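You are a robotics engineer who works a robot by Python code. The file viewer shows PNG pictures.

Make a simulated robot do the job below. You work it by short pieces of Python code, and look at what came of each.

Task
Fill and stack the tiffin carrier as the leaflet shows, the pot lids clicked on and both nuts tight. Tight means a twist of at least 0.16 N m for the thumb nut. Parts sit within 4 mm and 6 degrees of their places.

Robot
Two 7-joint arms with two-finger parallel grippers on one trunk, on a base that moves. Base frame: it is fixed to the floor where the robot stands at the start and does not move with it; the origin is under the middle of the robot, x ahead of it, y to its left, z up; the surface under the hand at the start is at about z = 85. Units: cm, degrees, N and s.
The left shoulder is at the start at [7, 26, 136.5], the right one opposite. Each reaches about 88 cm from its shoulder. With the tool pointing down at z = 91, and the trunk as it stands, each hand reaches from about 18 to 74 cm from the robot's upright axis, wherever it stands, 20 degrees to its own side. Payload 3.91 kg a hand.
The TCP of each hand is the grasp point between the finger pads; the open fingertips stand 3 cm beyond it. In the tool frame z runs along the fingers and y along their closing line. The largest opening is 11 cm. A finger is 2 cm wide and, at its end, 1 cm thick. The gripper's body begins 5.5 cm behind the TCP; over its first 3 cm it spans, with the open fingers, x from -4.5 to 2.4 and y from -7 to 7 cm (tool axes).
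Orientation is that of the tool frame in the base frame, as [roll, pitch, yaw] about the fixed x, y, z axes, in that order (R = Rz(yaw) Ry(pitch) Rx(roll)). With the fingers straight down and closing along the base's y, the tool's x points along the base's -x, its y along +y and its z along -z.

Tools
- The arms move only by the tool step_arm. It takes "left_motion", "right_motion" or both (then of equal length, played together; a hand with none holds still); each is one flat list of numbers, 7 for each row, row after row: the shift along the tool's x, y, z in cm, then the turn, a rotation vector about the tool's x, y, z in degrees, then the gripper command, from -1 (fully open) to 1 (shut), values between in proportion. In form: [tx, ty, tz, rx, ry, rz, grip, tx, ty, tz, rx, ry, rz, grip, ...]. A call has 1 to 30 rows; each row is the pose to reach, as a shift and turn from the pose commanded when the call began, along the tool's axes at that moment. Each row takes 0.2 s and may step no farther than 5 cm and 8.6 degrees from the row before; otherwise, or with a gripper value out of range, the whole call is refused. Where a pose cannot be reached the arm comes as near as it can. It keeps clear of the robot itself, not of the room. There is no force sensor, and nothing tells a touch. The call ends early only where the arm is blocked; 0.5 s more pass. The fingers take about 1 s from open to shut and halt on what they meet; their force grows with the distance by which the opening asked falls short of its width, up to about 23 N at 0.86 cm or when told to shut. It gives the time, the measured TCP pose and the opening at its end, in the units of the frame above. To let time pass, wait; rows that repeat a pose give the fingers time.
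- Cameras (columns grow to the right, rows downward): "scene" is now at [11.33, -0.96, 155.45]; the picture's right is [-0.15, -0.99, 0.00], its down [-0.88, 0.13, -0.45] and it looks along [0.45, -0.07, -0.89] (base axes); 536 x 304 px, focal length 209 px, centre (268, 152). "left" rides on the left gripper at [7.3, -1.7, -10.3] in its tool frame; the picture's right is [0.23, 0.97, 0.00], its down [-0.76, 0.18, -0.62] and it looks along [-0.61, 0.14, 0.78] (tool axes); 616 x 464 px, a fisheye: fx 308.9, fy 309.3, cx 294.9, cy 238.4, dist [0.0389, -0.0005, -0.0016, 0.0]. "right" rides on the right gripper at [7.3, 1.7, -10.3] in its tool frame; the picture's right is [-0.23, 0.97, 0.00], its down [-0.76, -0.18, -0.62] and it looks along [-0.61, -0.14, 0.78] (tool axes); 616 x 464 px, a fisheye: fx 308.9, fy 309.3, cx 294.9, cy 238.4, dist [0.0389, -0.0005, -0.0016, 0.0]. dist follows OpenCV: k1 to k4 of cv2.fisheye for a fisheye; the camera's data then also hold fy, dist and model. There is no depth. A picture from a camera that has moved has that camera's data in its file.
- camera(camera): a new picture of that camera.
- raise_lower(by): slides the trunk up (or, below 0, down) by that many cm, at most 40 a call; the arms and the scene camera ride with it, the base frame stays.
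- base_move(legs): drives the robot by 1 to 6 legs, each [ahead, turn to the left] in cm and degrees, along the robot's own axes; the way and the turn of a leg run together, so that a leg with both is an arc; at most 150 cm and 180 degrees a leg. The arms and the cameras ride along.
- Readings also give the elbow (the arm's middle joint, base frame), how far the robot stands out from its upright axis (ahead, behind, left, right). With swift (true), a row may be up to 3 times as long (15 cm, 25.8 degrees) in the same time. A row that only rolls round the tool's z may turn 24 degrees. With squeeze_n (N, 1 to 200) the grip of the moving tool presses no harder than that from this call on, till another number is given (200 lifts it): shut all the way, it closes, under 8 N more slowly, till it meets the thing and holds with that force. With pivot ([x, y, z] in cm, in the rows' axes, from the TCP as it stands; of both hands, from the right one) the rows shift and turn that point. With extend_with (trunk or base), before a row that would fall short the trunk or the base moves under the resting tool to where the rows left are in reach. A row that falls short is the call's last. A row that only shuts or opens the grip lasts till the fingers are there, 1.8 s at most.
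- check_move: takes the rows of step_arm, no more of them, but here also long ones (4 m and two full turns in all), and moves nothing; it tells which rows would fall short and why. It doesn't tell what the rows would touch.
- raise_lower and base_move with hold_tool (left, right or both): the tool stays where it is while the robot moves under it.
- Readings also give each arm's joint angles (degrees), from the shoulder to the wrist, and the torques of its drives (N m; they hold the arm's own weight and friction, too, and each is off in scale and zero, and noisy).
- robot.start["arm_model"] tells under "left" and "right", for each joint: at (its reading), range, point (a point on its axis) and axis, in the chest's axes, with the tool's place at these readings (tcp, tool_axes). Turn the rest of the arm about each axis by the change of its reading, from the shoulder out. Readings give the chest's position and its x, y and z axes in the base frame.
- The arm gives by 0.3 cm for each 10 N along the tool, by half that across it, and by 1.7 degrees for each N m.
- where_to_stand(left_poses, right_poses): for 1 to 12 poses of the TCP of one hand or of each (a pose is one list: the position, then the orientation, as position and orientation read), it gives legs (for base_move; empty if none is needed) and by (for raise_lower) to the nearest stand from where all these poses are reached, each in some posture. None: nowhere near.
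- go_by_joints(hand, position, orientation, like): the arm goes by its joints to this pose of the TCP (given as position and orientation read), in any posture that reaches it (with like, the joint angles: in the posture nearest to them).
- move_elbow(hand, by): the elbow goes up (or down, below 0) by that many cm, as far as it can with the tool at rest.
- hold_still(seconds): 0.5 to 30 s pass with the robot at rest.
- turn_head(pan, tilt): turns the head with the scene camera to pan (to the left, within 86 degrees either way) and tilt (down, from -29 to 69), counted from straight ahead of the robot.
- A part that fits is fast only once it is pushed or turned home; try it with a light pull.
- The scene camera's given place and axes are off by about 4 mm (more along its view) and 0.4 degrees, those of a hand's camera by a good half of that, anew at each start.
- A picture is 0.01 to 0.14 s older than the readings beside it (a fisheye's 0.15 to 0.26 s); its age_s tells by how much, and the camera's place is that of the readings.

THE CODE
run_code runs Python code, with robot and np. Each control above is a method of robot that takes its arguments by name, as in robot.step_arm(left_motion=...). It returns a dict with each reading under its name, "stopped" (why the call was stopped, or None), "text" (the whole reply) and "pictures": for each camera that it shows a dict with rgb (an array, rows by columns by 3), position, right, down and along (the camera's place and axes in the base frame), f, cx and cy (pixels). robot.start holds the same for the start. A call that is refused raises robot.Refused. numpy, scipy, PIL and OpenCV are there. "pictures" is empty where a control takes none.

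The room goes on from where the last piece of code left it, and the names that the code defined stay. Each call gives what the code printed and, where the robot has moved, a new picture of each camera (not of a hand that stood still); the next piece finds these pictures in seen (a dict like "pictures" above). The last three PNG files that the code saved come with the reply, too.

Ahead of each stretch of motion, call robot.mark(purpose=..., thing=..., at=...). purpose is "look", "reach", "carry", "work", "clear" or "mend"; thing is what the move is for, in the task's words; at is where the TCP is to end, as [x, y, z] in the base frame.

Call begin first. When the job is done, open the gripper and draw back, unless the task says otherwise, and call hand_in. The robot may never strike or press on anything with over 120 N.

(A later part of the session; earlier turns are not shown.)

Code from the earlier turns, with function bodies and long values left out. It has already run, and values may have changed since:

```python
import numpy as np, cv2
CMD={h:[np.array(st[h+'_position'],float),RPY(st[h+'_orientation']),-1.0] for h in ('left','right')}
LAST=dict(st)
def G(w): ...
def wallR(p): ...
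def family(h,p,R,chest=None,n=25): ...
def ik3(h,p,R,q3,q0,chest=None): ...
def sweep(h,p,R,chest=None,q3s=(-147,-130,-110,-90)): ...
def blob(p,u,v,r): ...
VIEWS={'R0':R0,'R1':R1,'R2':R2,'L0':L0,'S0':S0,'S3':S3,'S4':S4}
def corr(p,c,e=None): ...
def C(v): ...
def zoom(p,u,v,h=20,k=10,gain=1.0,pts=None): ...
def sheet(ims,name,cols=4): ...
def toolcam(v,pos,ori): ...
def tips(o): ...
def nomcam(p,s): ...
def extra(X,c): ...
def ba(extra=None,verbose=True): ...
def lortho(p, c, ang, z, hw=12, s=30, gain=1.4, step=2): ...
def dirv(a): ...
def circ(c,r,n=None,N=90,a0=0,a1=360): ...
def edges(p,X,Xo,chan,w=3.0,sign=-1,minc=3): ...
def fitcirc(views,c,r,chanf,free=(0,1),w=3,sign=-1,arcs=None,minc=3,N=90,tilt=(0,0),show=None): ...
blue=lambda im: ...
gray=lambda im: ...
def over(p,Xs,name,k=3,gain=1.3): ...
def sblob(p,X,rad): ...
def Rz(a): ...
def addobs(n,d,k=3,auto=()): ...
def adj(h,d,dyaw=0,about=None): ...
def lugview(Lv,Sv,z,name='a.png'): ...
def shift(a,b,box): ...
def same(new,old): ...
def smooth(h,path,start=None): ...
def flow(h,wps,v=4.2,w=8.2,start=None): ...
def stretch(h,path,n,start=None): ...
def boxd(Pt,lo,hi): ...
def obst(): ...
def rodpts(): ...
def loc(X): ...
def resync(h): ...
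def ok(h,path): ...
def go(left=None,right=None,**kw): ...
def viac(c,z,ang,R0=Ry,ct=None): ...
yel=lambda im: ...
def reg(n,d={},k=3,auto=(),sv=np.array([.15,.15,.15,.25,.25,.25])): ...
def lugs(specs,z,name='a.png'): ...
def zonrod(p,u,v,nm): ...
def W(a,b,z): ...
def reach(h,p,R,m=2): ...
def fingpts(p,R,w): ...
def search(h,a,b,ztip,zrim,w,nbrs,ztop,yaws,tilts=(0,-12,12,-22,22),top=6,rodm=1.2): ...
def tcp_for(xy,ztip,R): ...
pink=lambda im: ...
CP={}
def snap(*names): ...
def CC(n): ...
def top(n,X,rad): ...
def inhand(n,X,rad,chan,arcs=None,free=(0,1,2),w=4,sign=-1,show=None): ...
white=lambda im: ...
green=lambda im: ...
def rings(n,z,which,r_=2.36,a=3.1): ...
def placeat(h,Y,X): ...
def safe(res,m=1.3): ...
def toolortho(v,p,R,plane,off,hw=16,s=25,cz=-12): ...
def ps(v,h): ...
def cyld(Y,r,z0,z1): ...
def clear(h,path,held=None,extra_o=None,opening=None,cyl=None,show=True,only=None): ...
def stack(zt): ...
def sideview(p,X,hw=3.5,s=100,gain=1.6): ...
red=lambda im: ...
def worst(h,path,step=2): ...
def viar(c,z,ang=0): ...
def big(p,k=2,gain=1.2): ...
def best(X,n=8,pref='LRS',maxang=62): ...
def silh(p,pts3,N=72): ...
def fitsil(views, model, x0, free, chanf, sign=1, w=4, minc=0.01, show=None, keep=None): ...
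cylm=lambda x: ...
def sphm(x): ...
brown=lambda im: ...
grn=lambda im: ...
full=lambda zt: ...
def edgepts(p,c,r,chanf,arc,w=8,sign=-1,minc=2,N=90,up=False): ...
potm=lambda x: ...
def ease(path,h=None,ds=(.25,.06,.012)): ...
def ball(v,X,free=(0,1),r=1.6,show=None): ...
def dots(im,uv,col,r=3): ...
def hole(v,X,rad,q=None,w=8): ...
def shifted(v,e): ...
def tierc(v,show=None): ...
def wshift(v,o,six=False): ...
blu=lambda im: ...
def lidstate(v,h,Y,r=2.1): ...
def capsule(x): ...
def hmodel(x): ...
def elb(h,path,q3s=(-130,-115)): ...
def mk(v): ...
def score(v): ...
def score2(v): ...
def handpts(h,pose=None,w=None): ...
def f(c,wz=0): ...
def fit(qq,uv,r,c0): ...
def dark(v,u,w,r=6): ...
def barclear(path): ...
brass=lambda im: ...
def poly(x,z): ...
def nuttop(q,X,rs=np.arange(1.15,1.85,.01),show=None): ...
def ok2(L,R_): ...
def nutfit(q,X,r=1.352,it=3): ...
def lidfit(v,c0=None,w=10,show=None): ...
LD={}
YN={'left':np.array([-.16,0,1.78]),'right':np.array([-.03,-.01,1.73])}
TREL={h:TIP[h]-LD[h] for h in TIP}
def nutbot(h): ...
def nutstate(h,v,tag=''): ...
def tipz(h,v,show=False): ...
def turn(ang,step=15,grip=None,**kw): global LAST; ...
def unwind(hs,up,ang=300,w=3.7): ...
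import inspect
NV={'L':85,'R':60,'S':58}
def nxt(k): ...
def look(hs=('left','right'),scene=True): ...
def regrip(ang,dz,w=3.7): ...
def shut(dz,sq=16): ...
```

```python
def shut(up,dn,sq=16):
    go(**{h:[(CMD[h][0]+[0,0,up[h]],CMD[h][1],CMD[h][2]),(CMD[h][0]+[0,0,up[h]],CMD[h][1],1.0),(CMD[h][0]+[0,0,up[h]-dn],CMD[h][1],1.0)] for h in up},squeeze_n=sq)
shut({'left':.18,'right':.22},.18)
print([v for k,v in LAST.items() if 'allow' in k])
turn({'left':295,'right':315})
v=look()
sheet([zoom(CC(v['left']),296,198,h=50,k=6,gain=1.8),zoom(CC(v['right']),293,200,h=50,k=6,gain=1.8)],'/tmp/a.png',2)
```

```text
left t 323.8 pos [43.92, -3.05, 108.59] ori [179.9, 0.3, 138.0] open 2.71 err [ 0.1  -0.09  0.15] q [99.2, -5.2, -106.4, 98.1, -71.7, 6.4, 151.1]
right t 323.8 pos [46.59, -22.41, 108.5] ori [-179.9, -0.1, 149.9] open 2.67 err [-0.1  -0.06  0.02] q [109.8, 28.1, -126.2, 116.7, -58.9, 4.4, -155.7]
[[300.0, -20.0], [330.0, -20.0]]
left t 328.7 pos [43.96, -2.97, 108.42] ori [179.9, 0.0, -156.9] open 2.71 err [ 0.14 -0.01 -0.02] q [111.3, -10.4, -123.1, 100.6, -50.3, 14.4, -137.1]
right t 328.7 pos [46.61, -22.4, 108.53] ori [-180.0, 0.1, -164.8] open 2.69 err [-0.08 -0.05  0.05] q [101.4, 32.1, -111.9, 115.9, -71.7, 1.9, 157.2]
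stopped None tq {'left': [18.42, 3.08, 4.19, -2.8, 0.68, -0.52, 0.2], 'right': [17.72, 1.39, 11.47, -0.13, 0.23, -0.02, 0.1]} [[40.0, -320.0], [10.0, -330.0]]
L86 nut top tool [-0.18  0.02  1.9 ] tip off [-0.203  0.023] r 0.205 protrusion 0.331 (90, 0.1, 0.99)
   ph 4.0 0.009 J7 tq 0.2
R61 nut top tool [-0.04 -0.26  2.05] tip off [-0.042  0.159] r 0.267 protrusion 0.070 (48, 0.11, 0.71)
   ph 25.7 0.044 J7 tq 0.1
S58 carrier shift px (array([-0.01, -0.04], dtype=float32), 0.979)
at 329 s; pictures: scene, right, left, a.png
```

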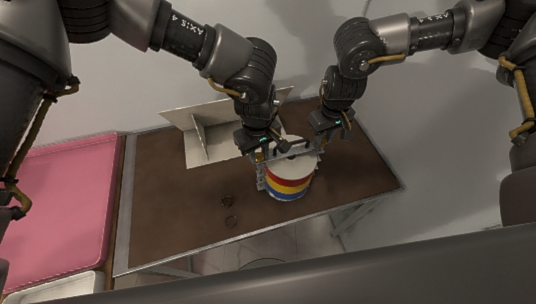

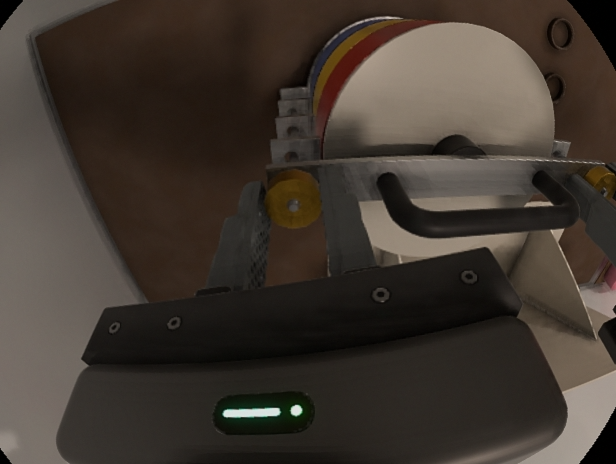

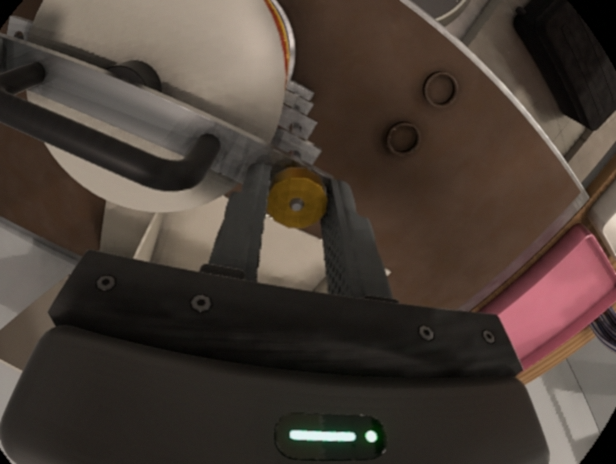

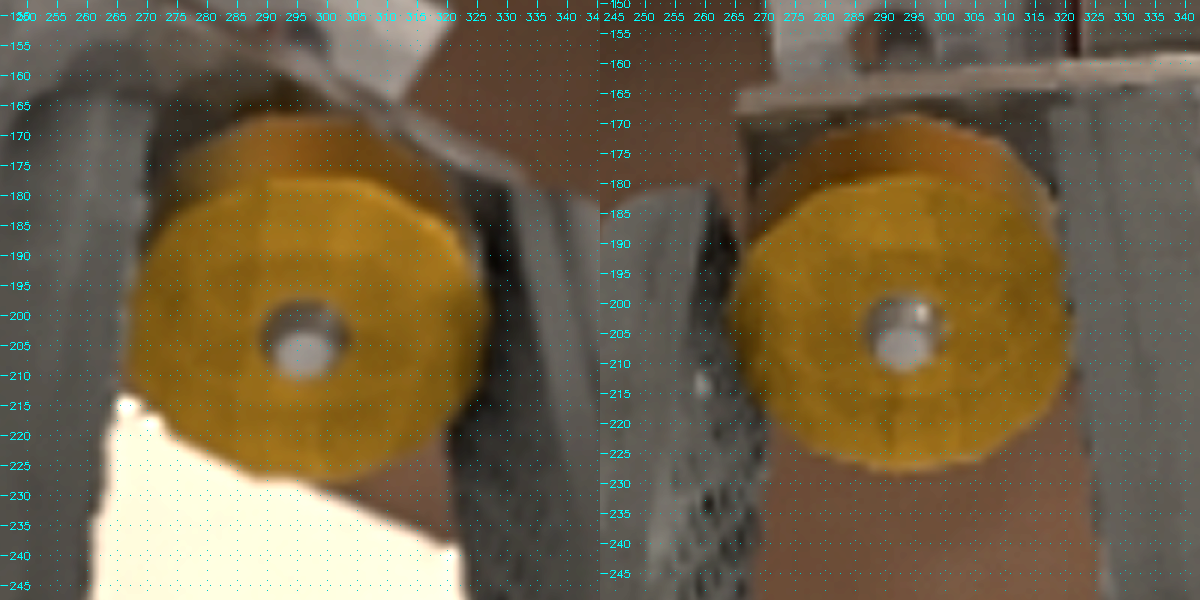

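```python
regrip({'left':295,'right':315},0)
v=look(scene=False)
```

```text
left t 333.2 pos [43.76, -2.96, 108.43] ori [-179.9, 0.1, 138.2] open 3.72 err [-0.06  0.   -0.01] q [99.5, -5.2, -106.3, 98.2, -71.6, 6.9, 151.3]
right t 333.2 pos [46.68, -22.2, 108.56] ori [-179.9, 0.1, 149.7] open 3.69 err [-0.01  0.15  0.08] q [110.6, 27.7, -127.1, 117.0, -58.0, 4.5, -155.1]
stopped None tq {'left': [18.58, 1.5, 5.08, -0.4, -0.18, -0.31, 0.22], 'right': [18.19, 0.51, 10.06, -0.83, 0.06, 0.04, 0.21]} [[300.0, -20.0], [330.0, -20.0]]
L87 nut top tool [-0.15  0.1   1.75] tip off [ 0.071 -0.076] r 0.301 protrusion -0.114 (80, 0.37, 0.68)
   ph 0.5 0.026 J7 tq 0.22
R62 nut top tool [0.8  0.15 0.74] tip off [-0.253 -0.034] r 0.254 protrusion 0.422 (67, 0.16, 0.96)
   ph 14.4 0.024 J7 tq 0.21
at 333 s; pictures: scene, right, left
```

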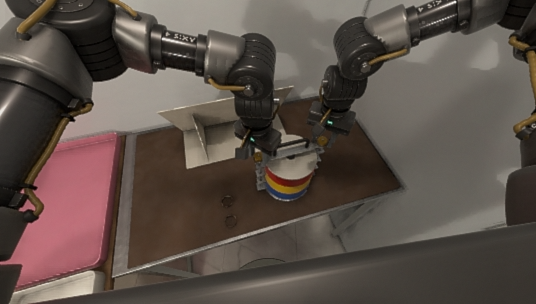

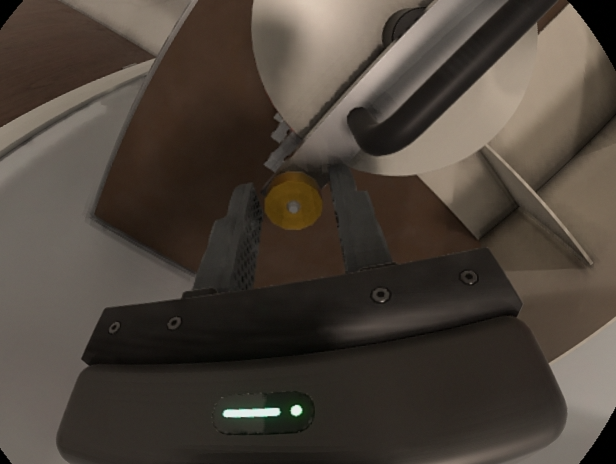

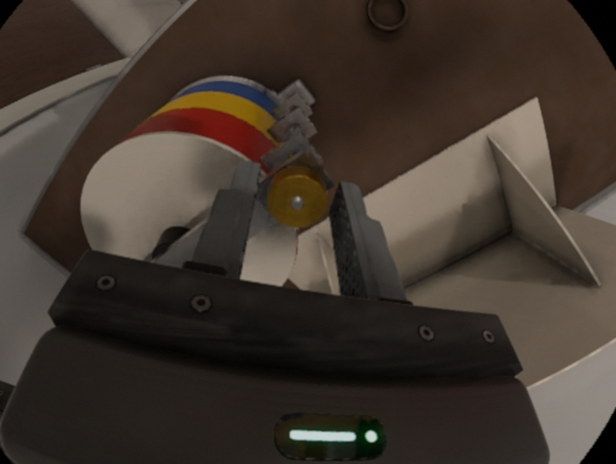

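```python
shut({'left':.08,'right':.0},.12)
va=look(scene=False)
turn({'left':295,'right':315})
v=look()
sheet([zoom(CC(va['left']),296,198,h=50,k=4,gain=1.8),zoom(CC(v['left']),296,198,h=50,k=4,gain=1.8),zoom(CC(va['right']),293,200,h=50,k=4,gain=1.8),zoom(CC(v['right']),293,200,h=50,k=4,gain=1.8)],'/tmp/a.png',4)
```

```text
left t 334.9 pos [43.78, -3.07, 108.55] ori [180.0, 0.1, 138.0] open 2.74 err [-0.04 -0.11  0.15] q [99.6, -5.2, -106.3, 98.0, -71.7, 7.0, 151.1]
right t 334.9 pos [46.68, -22.34, 108.46] ori [-179.9, 0.1, 149.7] open 2.74 err [-0.01  0.01  0.1 ] q [110.6, 27.6, -127.1, 116.9, -58.2, 4.5, -155.1]
L88 nut top tool [-0.18  0.01  1.78] tip off [-0.033  0.031] r 0.225 protrusion 0.053 (68, 0.1, 0.93)
   ph 9.6 0.02 J7 tq 0.28
R63 nut top tool [-0.02 -0.02  1.72] tip off [-0.181 -0.046] r 0.198 protrusion 0.292 (90, 0.1, 1.0)
   ph 13.2 0.007 J7 tq 0.16
left t 339.9 pos [43.91, -2.94, 108.37] ori [-179.8, 0.2, -157.1] open 2.74 err [ 0.09  0.02 -0.03] q [111.2, -10.3, -123.2, 100.9, -50.3, 13.8, -137.1]
right t 339.9 pos [46.62, -22.3, 108.35] ori [-179.9, 0.0, -165.2] open 2.74 err [-0.07  0.05 -0.01] q [101.5, 32.0, -112.4, 116.0, -71.2, 1.7, 157.5]
stopped None tq {'left': [18.16, 3.72, 3.52, -2.15, 0.13, -0.48, 0.26], 'right': [17.17, 0.67, 11.11, 1.37, 0.18, 0.4, 0.12]} [[40.0, -320.0], [10.0, -330.0]]
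L89 nut top tool [-0.19  0.02  1.96] tip off [-0.095  0.045] r 0.324 protrusion 0.156 (79, 0.45, 0.56)
   ph 9.6 0.008 J7 tq 0.26
R64 nut top tool [-0.1  -0.05  1.61] tip off [-0.1   -0.018] r 0.2 protrusion 0.158 (90, 0.1, 1.0)
   ph 25.2 0.021 J7 tq 0.12
S59 carrier shift px (array([0.14, 0.29], dtype=float32), 0.962)
at 340 s; pictures: scene, right, left, a.png
```

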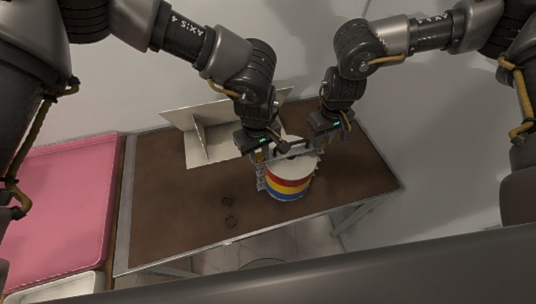

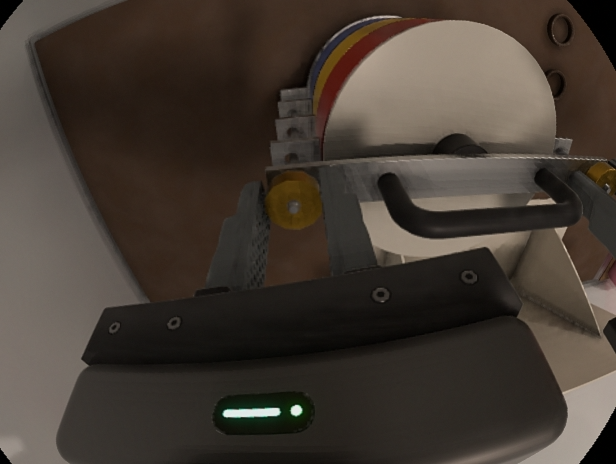

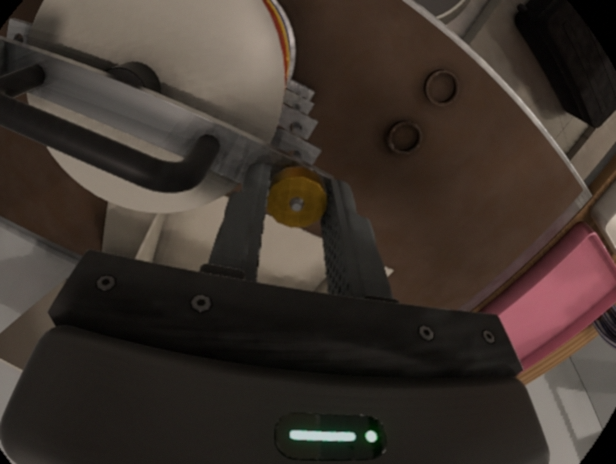

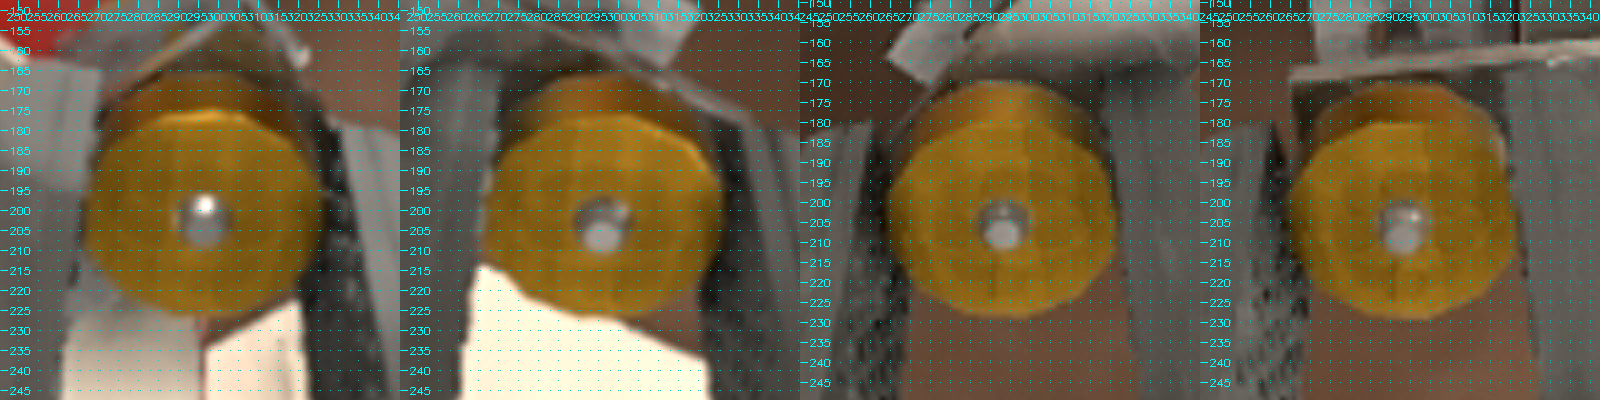

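```python
def tip2(h,v,show=None):
    q=CC(v); p,R,_=CP[v]
    im=q['rgb'].astype(float)
    # nut silhouette by yellow, tip by blue channel template
    u0,v0=(296,204) if h=='left' else (293,206)
    sub=im[v0-14:v0+14,u0-14:u0+14,2]; big=cv2.resize(sub.astype(np.float32),None,fx=4,fy=4,interpolation=cv2.INTER_CUBIC)
    m=big>(np.percentile(big,30)+.35*(np.percentile(big,96)-np.percentile(big,30)))
    ys,xs=np.nonzero(m); bot=ys.max()/4+v0-14
    y=im[...,0]-im[...,2]; col=y[v0:v0+40,u0-2:u0+3].mean(1); g=np.diff(col); k=np.argmin(g[12:])+12
    w=-g[k-1:k+2].clip(max=0); nb=v0+.5+(w*np.arange(k-1,k+2)).sum()/w.sum()
    print(v,'tip lower edge %.1f nut lower edge %.1f diff %.1f'%(bot,nb,nb-bot))
for n in ['L82','L84','L85','L86','L87','L88','L89']: tip2('left',n)
for n in ['R57','R58','R59','R60','R61','R62','R63','R64']: tip2('right',n)
regrip({'left':295,'right':315},0)
v=look(scene=False)
tip2('left',v['left']); tip2('right',v['right'])
```

```text
L82 tip lower edge 213.5 nut lower edge 231.5 diff 18.0
L84 tip lower edge 209.5 nut lower edge 227.5 diff 18.0
L85 tip lower edge 213.5 nut lower edge 230.5 diff 17.0
L86 tip lower edge 211.5 nut lower edge 226.6 diff 15.1
L87 tip lower edge 210.0 nut lower edge 226.5 diff 16.5
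L88 tip lower edge 210.2 nut lower edge 226.4 diff 16.2
L89 tip lower edge 212.0 nut lower edge 226.5 diff 14.5
R57 tip lower edge 208.0 nut lower edge 226.5 diff 18.5
R58 tip lower edge 210.2 nut lower edge 228.4 diff 18.2
R59 tip lower edge 211.2 nut lower edge 228.5 diff 17.2
R60 tip lower edge 214.0 nut lower edge 230.6 diff 16.6
R61 tip lower edge 212.2 nut lower edge 227.6 diff 15.3
R62 tip lower edge 213.5 nut lower edge 228.6 diff 15.1
R63 tip lower edge 213.0 nut lower edge 228.4 diff 15.4
R64 tip lower edge 214.0 nut lower edge 228.4 diff 14.4
left t 344.1 pos [43.94, -3.03, 108.41] ori [179.9, -0.1, 138.0] open 3.76 err [ 0.12 -0.07  0.01] q [99.3, -5.4, -106.2, 97.9, -71.9, 6.8, 151.0]
right t 344.1 pos [46.62, -22.47, 108.4] ori [179.8, 0.2, 149.9] open 3.74 err [-0.07 -0.12  0.04] q [110.9, 27.8, -127.8, 117.1, -57.3, 4.3, -155.4]
stopped None tq {'left': [18.79, 1.69, 4.33, -0.39, -0.03, -0.25, 0.18], 'right': [17.71, 0.0, 9.71, -1.14, 0.1, 0.1, 0.05]} [[300.0, -20.0], [330.0, -20.0]]
L90 nut top tool [-0.16 -0.13  1.64] tip off [-0.046  0.122] r 0.218 protrusion 0.073 (63, 0.09, 0.9)
   ph 1.0 0.022 J7 tq 0.18
R65 nut top tool [-0.04 -0.04  1.76] tip off [-0.023  0.062] r 0.318 protrusion 0.038 (77, 0.27, 0.78)
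   ph 0.4 0.006 J7 tq 0.05
L90 tip lower edge 211.2 nut lower edge 226.5 diff 15.3
R65 tip lower edge 213.8 nut lower edge 228.5 diff 14.7
at 344 s; pictures: scene, right, left
```

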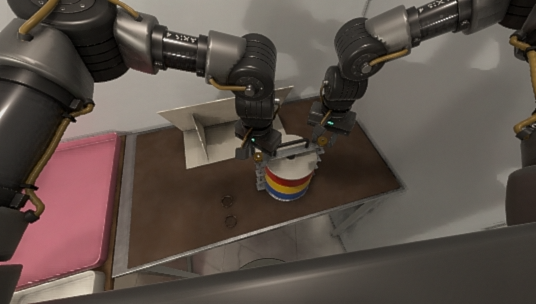

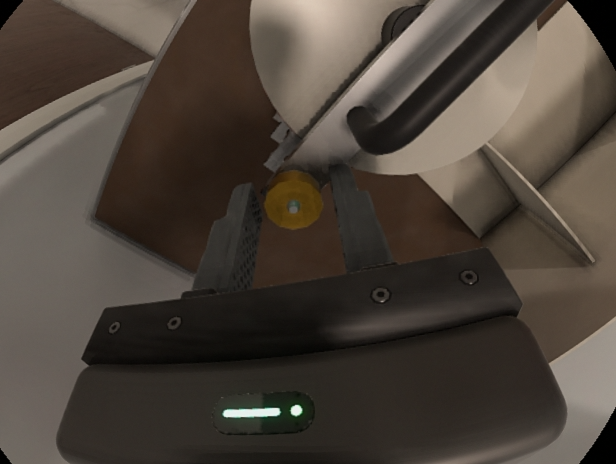

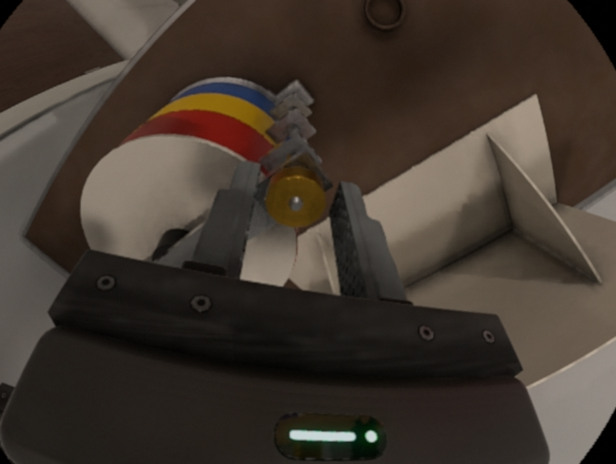

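```python
def look2(hs=('left','right'),scene=True):
    out={}
    for h in hs:
        v=nxt(h[0].upper()); snap(v); out[h]=v
        try:
            tip2(h,v); p,R,_=CP[v]; X,ph,m=nutfit(CC(v),p+R.apply(YN[h]+[-.05,0,-.05]),it=2); print('   nut tool',R.inv().apply(X-p).round(2),'ph',ph,m,'J7 tq',LAST[h+'_joint torques'][6],'open',LAST[h+'_opening'])
        except Exception as e: print(v,'fit failed',e)
    if scene:
        s=nxt('S'); snap(s); print(s,'carrier shift px',shift('S52',s,(262,178,312,203)))
    return out
def four(va,v):
    sheet([zoom(CC(va['left']),296,195,h=46,k=5,gain=1.8),zoom(CC(v['left']),296,195,h=46,k=5,gain=1.8),zoom(CC(va['right']),293,197,h=46,k=5,gain=1.8),zoom(CC(v['right']),293,197,h=46,k=5,gain=1.8)],'/tmp/a.png',4)
shut({'left':.05,'right':.03},.12)
va=look2(scene=False)
turn({'left':295,'right':315})
v=look2(); four(va,v)
```

```text
left t 345.7 pos [43.99, -2.98, 108.4] ori [-179.9, 0.3, 138.0] open 2.72 err [ 0.17 -0.02  0.07] q [99.2, -5.1, -106.2, 98.1, -71.7, 6.6, 150.8]
right t 345.7 pos [46.6, -22.3, 108.31] ori [179.8, 0.0, 150.0] open 2.65 err [-0.09  0.05  0.04] q [110.8, 27.7, -127.8, 117.1, -57.3, 4.4, -155.4]
L91 tip lower edge 211.0 nut lower edge 226.5 diff 15.5
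   nut tool [-0.18  0.13  1.74] ph 7.9 0.034 J7 tq 0.2 open 2.72
R66 tip lower edge 215.0 nut lower edge 229.5 diff 14.5
   nut tool [-0.07 -0.02  1.71] ph 30.0 0.008 J7 tq 0.16 open 2.65
left t 351.1 pos [43.88, -2.97, 108.38] ori [179.9, -0.1, -156.7] open 2.72 err [ 0.06 -0.01  0.05] q [111.5, -10.3, -123.3, 100.8, -50.0, 14.4, -136.7]
right t 351.1 pos [46.66, -22.44, 108.24] ori [-180.0, 0.5, -165.3] open 2.66 err [-0.03 -0.09 -0.03] q [102.1, 32.0, -113.0, 116.5, -70.6, 1.6, 158.1]
stopped None tq {'left': [18.78, 3.85, 3.88, -2.7, 0.21, -0.65, 0.16], 'right': [17.32, 0.11, 10.85, 1.37, 0.54, 0.51, 0.26]} [[40.0, -320.0], [10.0, -330.0]]
L92 tip lower edge 214.0 nut lower edge 227.6 diff 13.6
   nut tool [ 0.25 -0.09  1.28] ph 29.2 0.029 J7 tq 0.16 open 2.72
R67 tip lower edge 213.8 nut lower edge 227.6 diff 13.8
   nut tool [0.01 0.04 1.88] ph 14.9 0.024 J7 tq 0.26 open 2.66
S60 carrier shift px (array([ 0.17, -0.06], dtype=float32), 0.982)
at 351 s; pictures: scene, right, left, a.png
```

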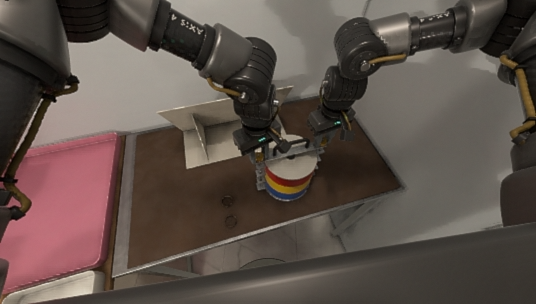

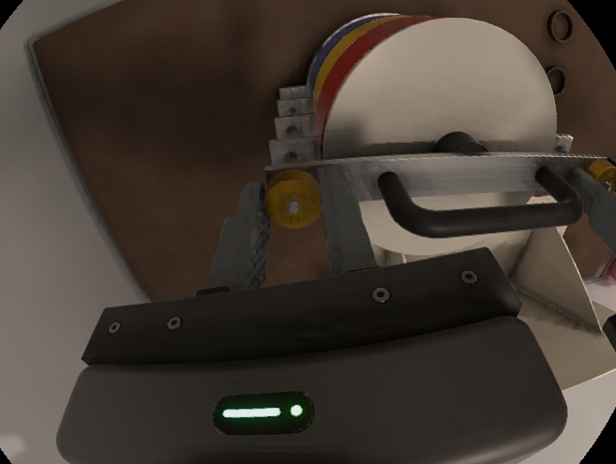

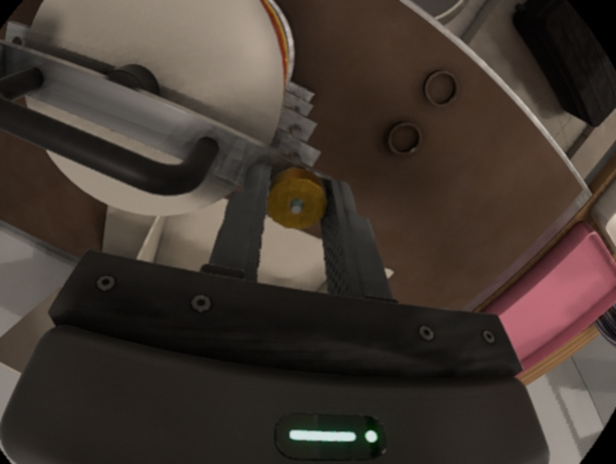

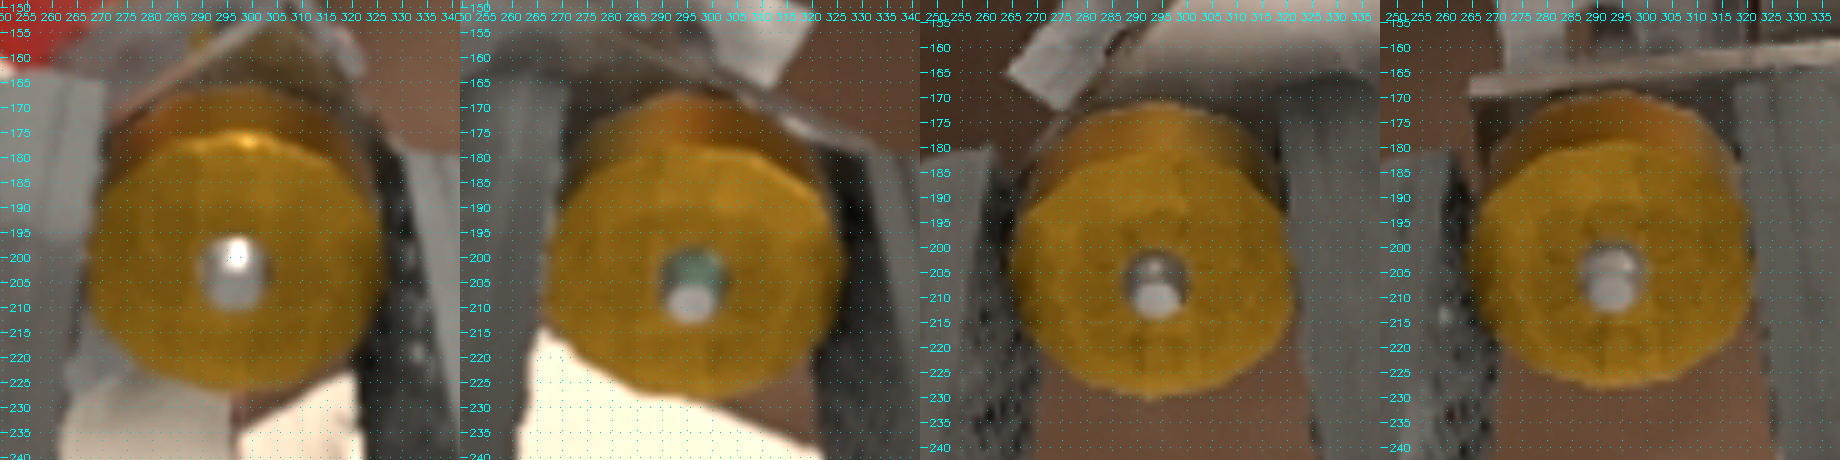

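```python
regrip({'left':295,'right':315},0)
v=look2(scene=False)
```

```text
left t 355.2 pos [44.05, -2.95, 108.46] ori [180.0, 0.0, 138.2] open 3.7 err [0.23 0.01 0.13] q [99.5, -5.2, -106.3, 98.1, -71.7, 6.8, 151.4]
right t 355.2 pos [46.57, -22.22, 108.2] ori [179.9, 0.0, 150.1] open 3.64 err [-0.12  0.13 -0.07] q [111.1, 27.4, -128.5, 117.2, -56.5, 4.4, -155.4]
stopped None tq {'left': [18.45, 2.59, 4.75, -0.64, -0.06, -0.29, 0.23], 'right': [17.44, 0.6, 9.63, -0.79, 0.05, 0.01, 0.17]} [[300.0, -20.0], [330.0, -20.0]]
L93 tip lower edge 213.8 nut lower edge 227.6 diff 13.9
   nut tool [-0.31  0.09  1.76] ph 23.9 0.041 J7 tq 0.23 open 3.7
R68 tip lower edge 216.2 nut lower edge 230.4 diff 14.1
   nut tool [-0.04 -0.1   1.63] ph 11.8 0.005 J7 tq 0.17 open 3.64
at 355 s; pictures: scene, right, left
```

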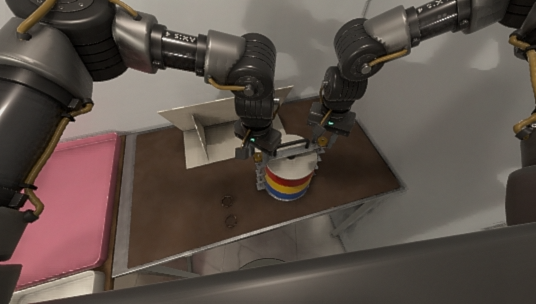

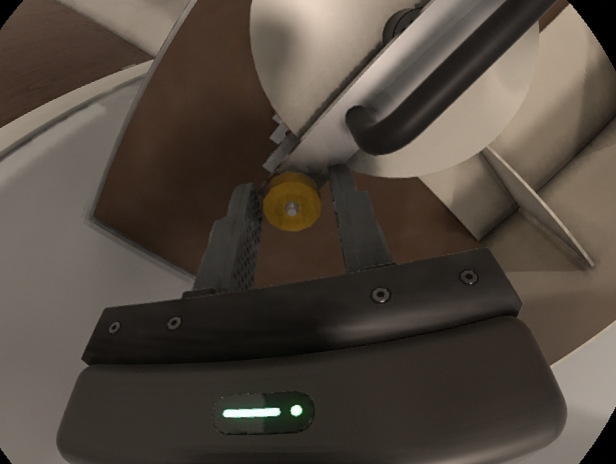

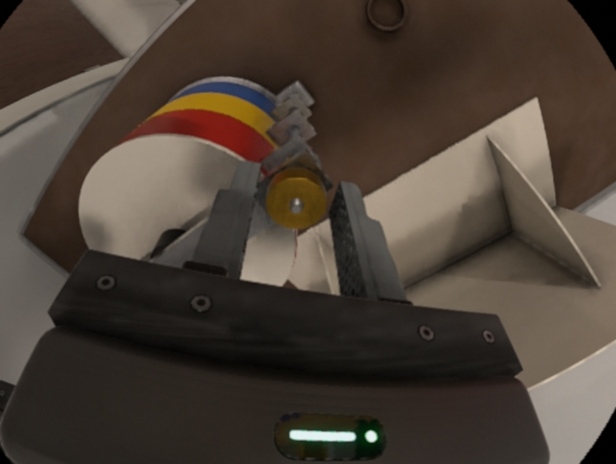

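```python
shut({'left':.0,'right':.12},.1)
va=look2(scene=False)
def load(): return {'left':round(.21-LAST['left_joint torques'][6],2),'right':round(LAST['right_joint torques'][6]-.14,2)}
turn({'left':150,'right':160}); print(load())
if max(load().values())<.22:
    turn({'left':145,'right':155}); print(load())
v=look2(); four(va,v)
```

```text
left t 357.0 pos [44.02, -2.91, 108.43] ori [179.9, 0.0, 138.3] open 2.74 err [0.2  0.05 0.2 ] q [99.4, -5.2, -106.4, 98.1, -71.7, 6.8, 151.3]
right t 357.0 pos [46.6, -22.38, 108.22] ori [-179.8, -0.1, 150.0] open 2.72 err [-0.09 -0.03 -0.07] q [111.2, 27.1, -128.5, 116.9, -56.8, 4.9, -155.4]
L94 tip lower edge 213.8 nut lower edge 227.5 diff 13.8
   nut tool [-0.29  0.07  1.73] ph 23.1 0.036 J7 tq 0.15 open 2.74
R69 tip lower edge 215.0 nut lower edge 228.5 diff 13.5
   nut tool [0.81 0.21 0.61] ph 9.6 0.035 J7 tq 0.08 open 2.72
left t 359.9 pos [43.75, -2.97, 108.17] ori [-180.0, 0.2, -11.7] open 2.74 err [-0.07 -0.01 -0.06] q [110.8, -10.3, -123.2, 100.6, -50.4, 13.9, 7.9]
right t 359.9 pos [46.61, -22.51, 108.25] ori [179.9, -0.1, -10.2] open 2.73 err [-0.08 -0.16 -0.04] q [104.4, 30.7, -117.5, 116.2, -66.9, 2.4, 3.2]
stopped None tq {'left': [19.36, 2.97, 4.03, -2.52, 0.45, -0.32, 0.18], 'right': [18.61, 0.2, 12.16, 0.97, 0.85, 0.44, 0.19]} [[150.0, -170.0], [170.0, -180.0]]
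{'left': 0.03, 'right': 0.05}
left t 362.9 pos [43.7, -2.99, 108.19] ori [-180.0, 0.0, -156.7] open 2.72 err [-0.12 -0.03 -0.04] q [110.8, -10.3, -123.2, 100.8, -50.3, 13.7, -136.8]
right t 362.9 pos [46.56, -22.43, 108.21] ori [-179.9, 0.1, -165.3] open 2.67 err [-0.13 -0.08 -0.08] q [101.7, 31.8, -113.1, 116.2, -70.6, 1.4, 157.9]
stopped None tq {'left': [18.93, 3.28, 3.31, -2.02, 0.01, -0.66, 0.17], 'right': [17.41, 1.02, 10.57, 0.51, 0.13, 0.37, 0.08]} [[40.0, -320.0], [10.0, -330.0]]
{'left': 0.04, 'right': -0.06}
L95 tip lower edge 216.5 nut lower edge 230.4 diff 13.9
   nut tool [-0.3   0.02  1.84] ph 27.0 0.01 J7 tq 0.17 open 2.72
R70 tip lower edge 214.2 nut lower edge 227.7 diff 13.4
   nut tool [1.04 0.26 0.34] ph 7.5 0.045 J7 tq 0.08 open 2.67
S61 carrier shift px (array([0.22, 0.38], dtype=float32), 0.952)
at 363 s; pictures: scene, right, left, a.png
```

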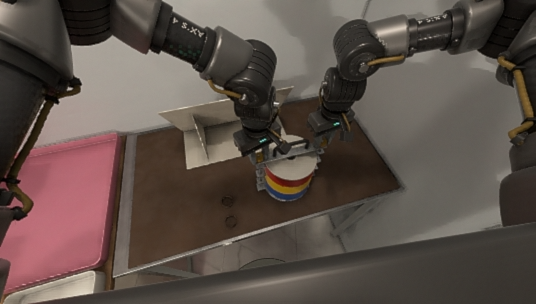

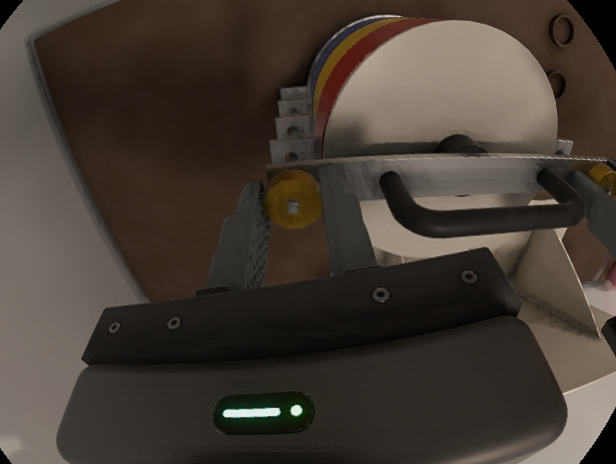

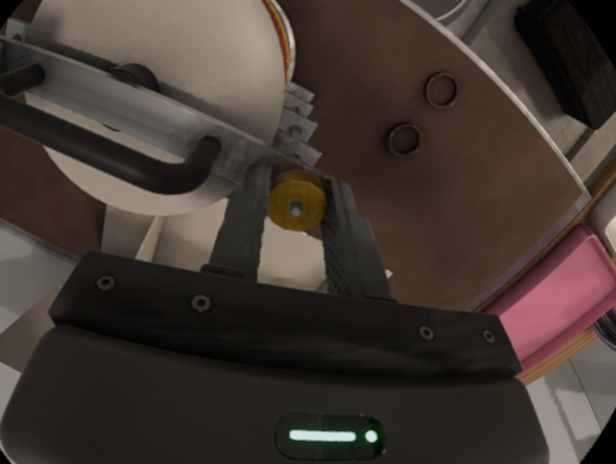

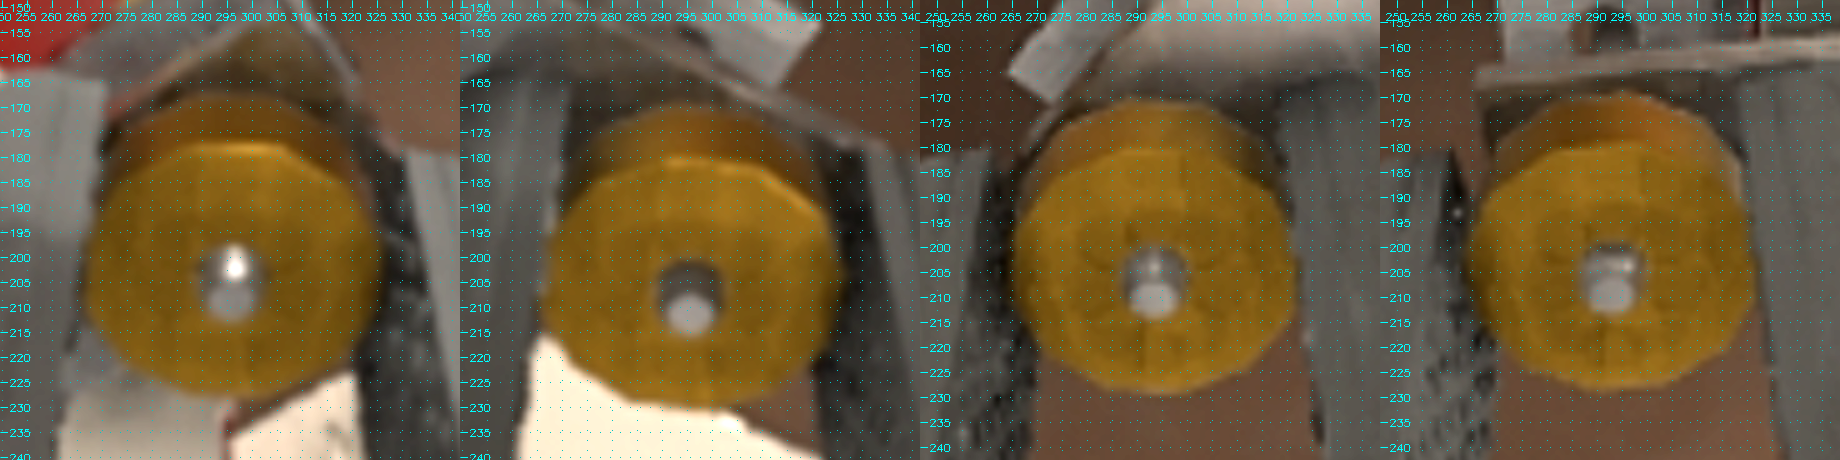

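```python
Ls=['L84','L86','L89','L92','L95']; Rs=['R59','R61','R64','R67','R70']
sheet([zoom(CC(n),296,198,h=38,k=5,gain=1.9) for n in Ls]+[zoom(CC(n),293,198,h=38,k=5,gain=1.9) for n in Rs],'/tmp/a.png',5)
sheet([zoom(CC(n),296,206,h=12,k=16,gain=1.9) for n in Ls]+[zoom(CC(n),293,206,h=12,k=16,gain=1.9) for n in Rs],'/tmp/b.png',5)
```

```text
at 363 s; pictures: a.png, b.png
```

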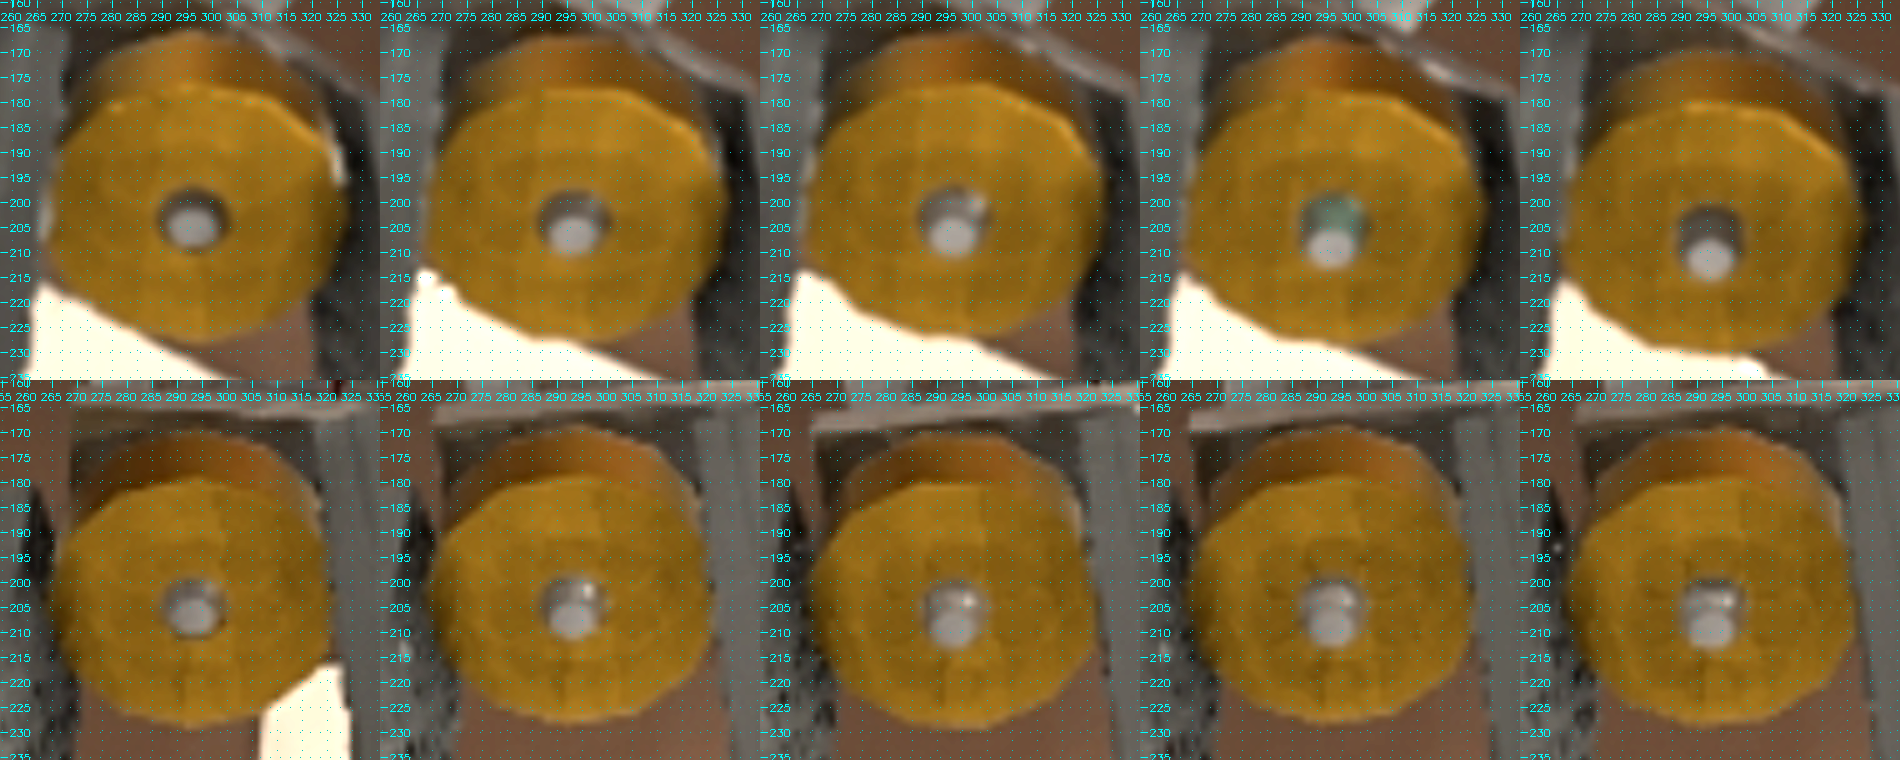

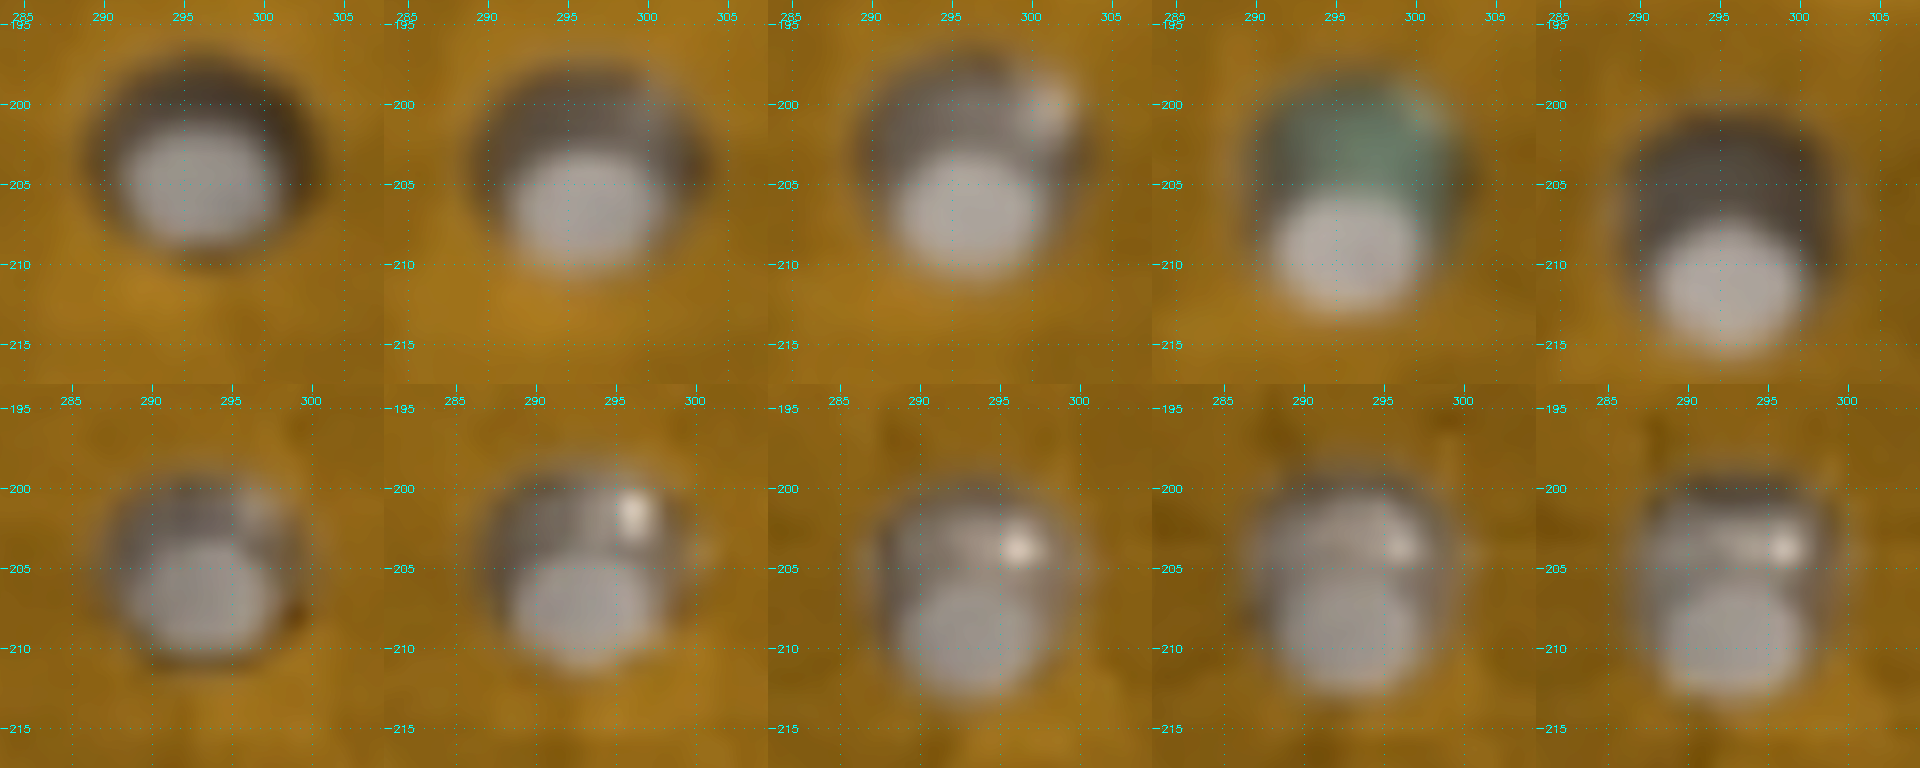

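```python
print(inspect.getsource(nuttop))
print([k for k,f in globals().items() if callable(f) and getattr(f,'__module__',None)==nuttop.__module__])
ims=[]
for n in ['R64','R67','R70']:
    ims.append(cv2.resize(np.clip(CC(n)['rgb'][120:250,255:616].astype(float)*1.6,0,255).astype(np.uint8),None,fx=4,fy=4,interpolation=cv2.INTER_CUBIC))
sheet(ims,'/tmp/a.png',1)
ims=[]
for n in ['L89','L92','L95']:
    ims.append(cv2.resize(np.clip(CC(n)['rgb'][10:240,0:345].astype(float)*1.6,0,255).astype(np.uint8),None,fx=2.8,fy=2.8,interpolation=cv2.INTER_CUBIC))
sheet(ims,'/tmp/b.png',2)
```

```text
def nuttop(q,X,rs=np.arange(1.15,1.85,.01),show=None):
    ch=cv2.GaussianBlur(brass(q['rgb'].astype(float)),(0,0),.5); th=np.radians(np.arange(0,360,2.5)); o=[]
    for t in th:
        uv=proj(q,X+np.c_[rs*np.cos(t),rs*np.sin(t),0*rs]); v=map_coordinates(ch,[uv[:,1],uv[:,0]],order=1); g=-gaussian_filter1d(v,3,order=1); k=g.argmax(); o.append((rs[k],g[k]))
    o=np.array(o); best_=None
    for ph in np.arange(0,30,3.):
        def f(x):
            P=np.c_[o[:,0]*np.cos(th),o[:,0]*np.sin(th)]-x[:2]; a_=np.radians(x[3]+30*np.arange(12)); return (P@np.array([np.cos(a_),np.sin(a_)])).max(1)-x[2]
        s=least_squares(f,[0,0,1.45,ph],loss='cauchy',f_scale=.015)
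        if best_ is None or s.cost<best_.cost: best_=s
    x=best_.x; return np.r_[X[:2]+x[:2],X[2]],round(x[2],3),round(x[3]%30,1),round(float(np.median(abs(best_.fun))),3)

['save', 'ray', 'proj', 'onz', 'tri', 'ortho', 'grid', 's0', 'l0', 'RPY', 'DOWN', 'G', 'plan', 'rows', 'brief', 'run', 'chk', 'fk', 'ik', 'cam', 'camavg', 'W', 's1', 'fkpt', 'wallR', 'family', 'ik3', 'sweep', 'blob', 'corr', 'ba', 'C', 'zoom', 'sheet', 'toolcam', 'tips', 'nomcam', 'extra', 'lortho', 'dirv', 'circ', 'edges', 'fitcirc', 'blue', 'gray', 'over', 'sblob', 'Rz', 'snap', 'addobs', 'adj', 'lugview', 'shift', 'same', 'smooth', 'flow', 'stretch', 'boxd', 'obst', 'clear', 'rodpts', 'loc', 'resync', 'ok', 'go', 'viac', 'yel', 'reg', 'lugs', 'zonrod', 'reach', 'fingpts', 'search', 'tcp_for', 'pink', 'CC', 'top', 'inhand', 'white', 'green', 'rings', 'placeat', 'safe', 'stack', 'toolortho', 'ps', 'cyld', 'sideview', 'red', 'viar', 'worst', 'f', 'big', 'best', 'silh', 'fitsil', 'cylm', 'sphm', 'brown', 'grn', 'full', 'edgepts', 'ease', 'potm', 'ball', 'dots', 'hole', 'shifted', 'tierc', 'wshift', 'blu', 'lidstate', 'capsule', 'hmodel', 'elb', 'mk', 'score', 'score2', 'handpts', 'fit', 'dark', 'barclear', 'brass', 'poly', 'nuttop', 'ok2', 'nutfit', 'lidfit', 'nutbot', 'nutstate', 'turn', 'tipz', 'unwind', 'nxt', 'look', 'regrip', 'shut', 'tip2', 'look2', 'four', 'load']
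at 363 s; pictures: a.png, b.png
```

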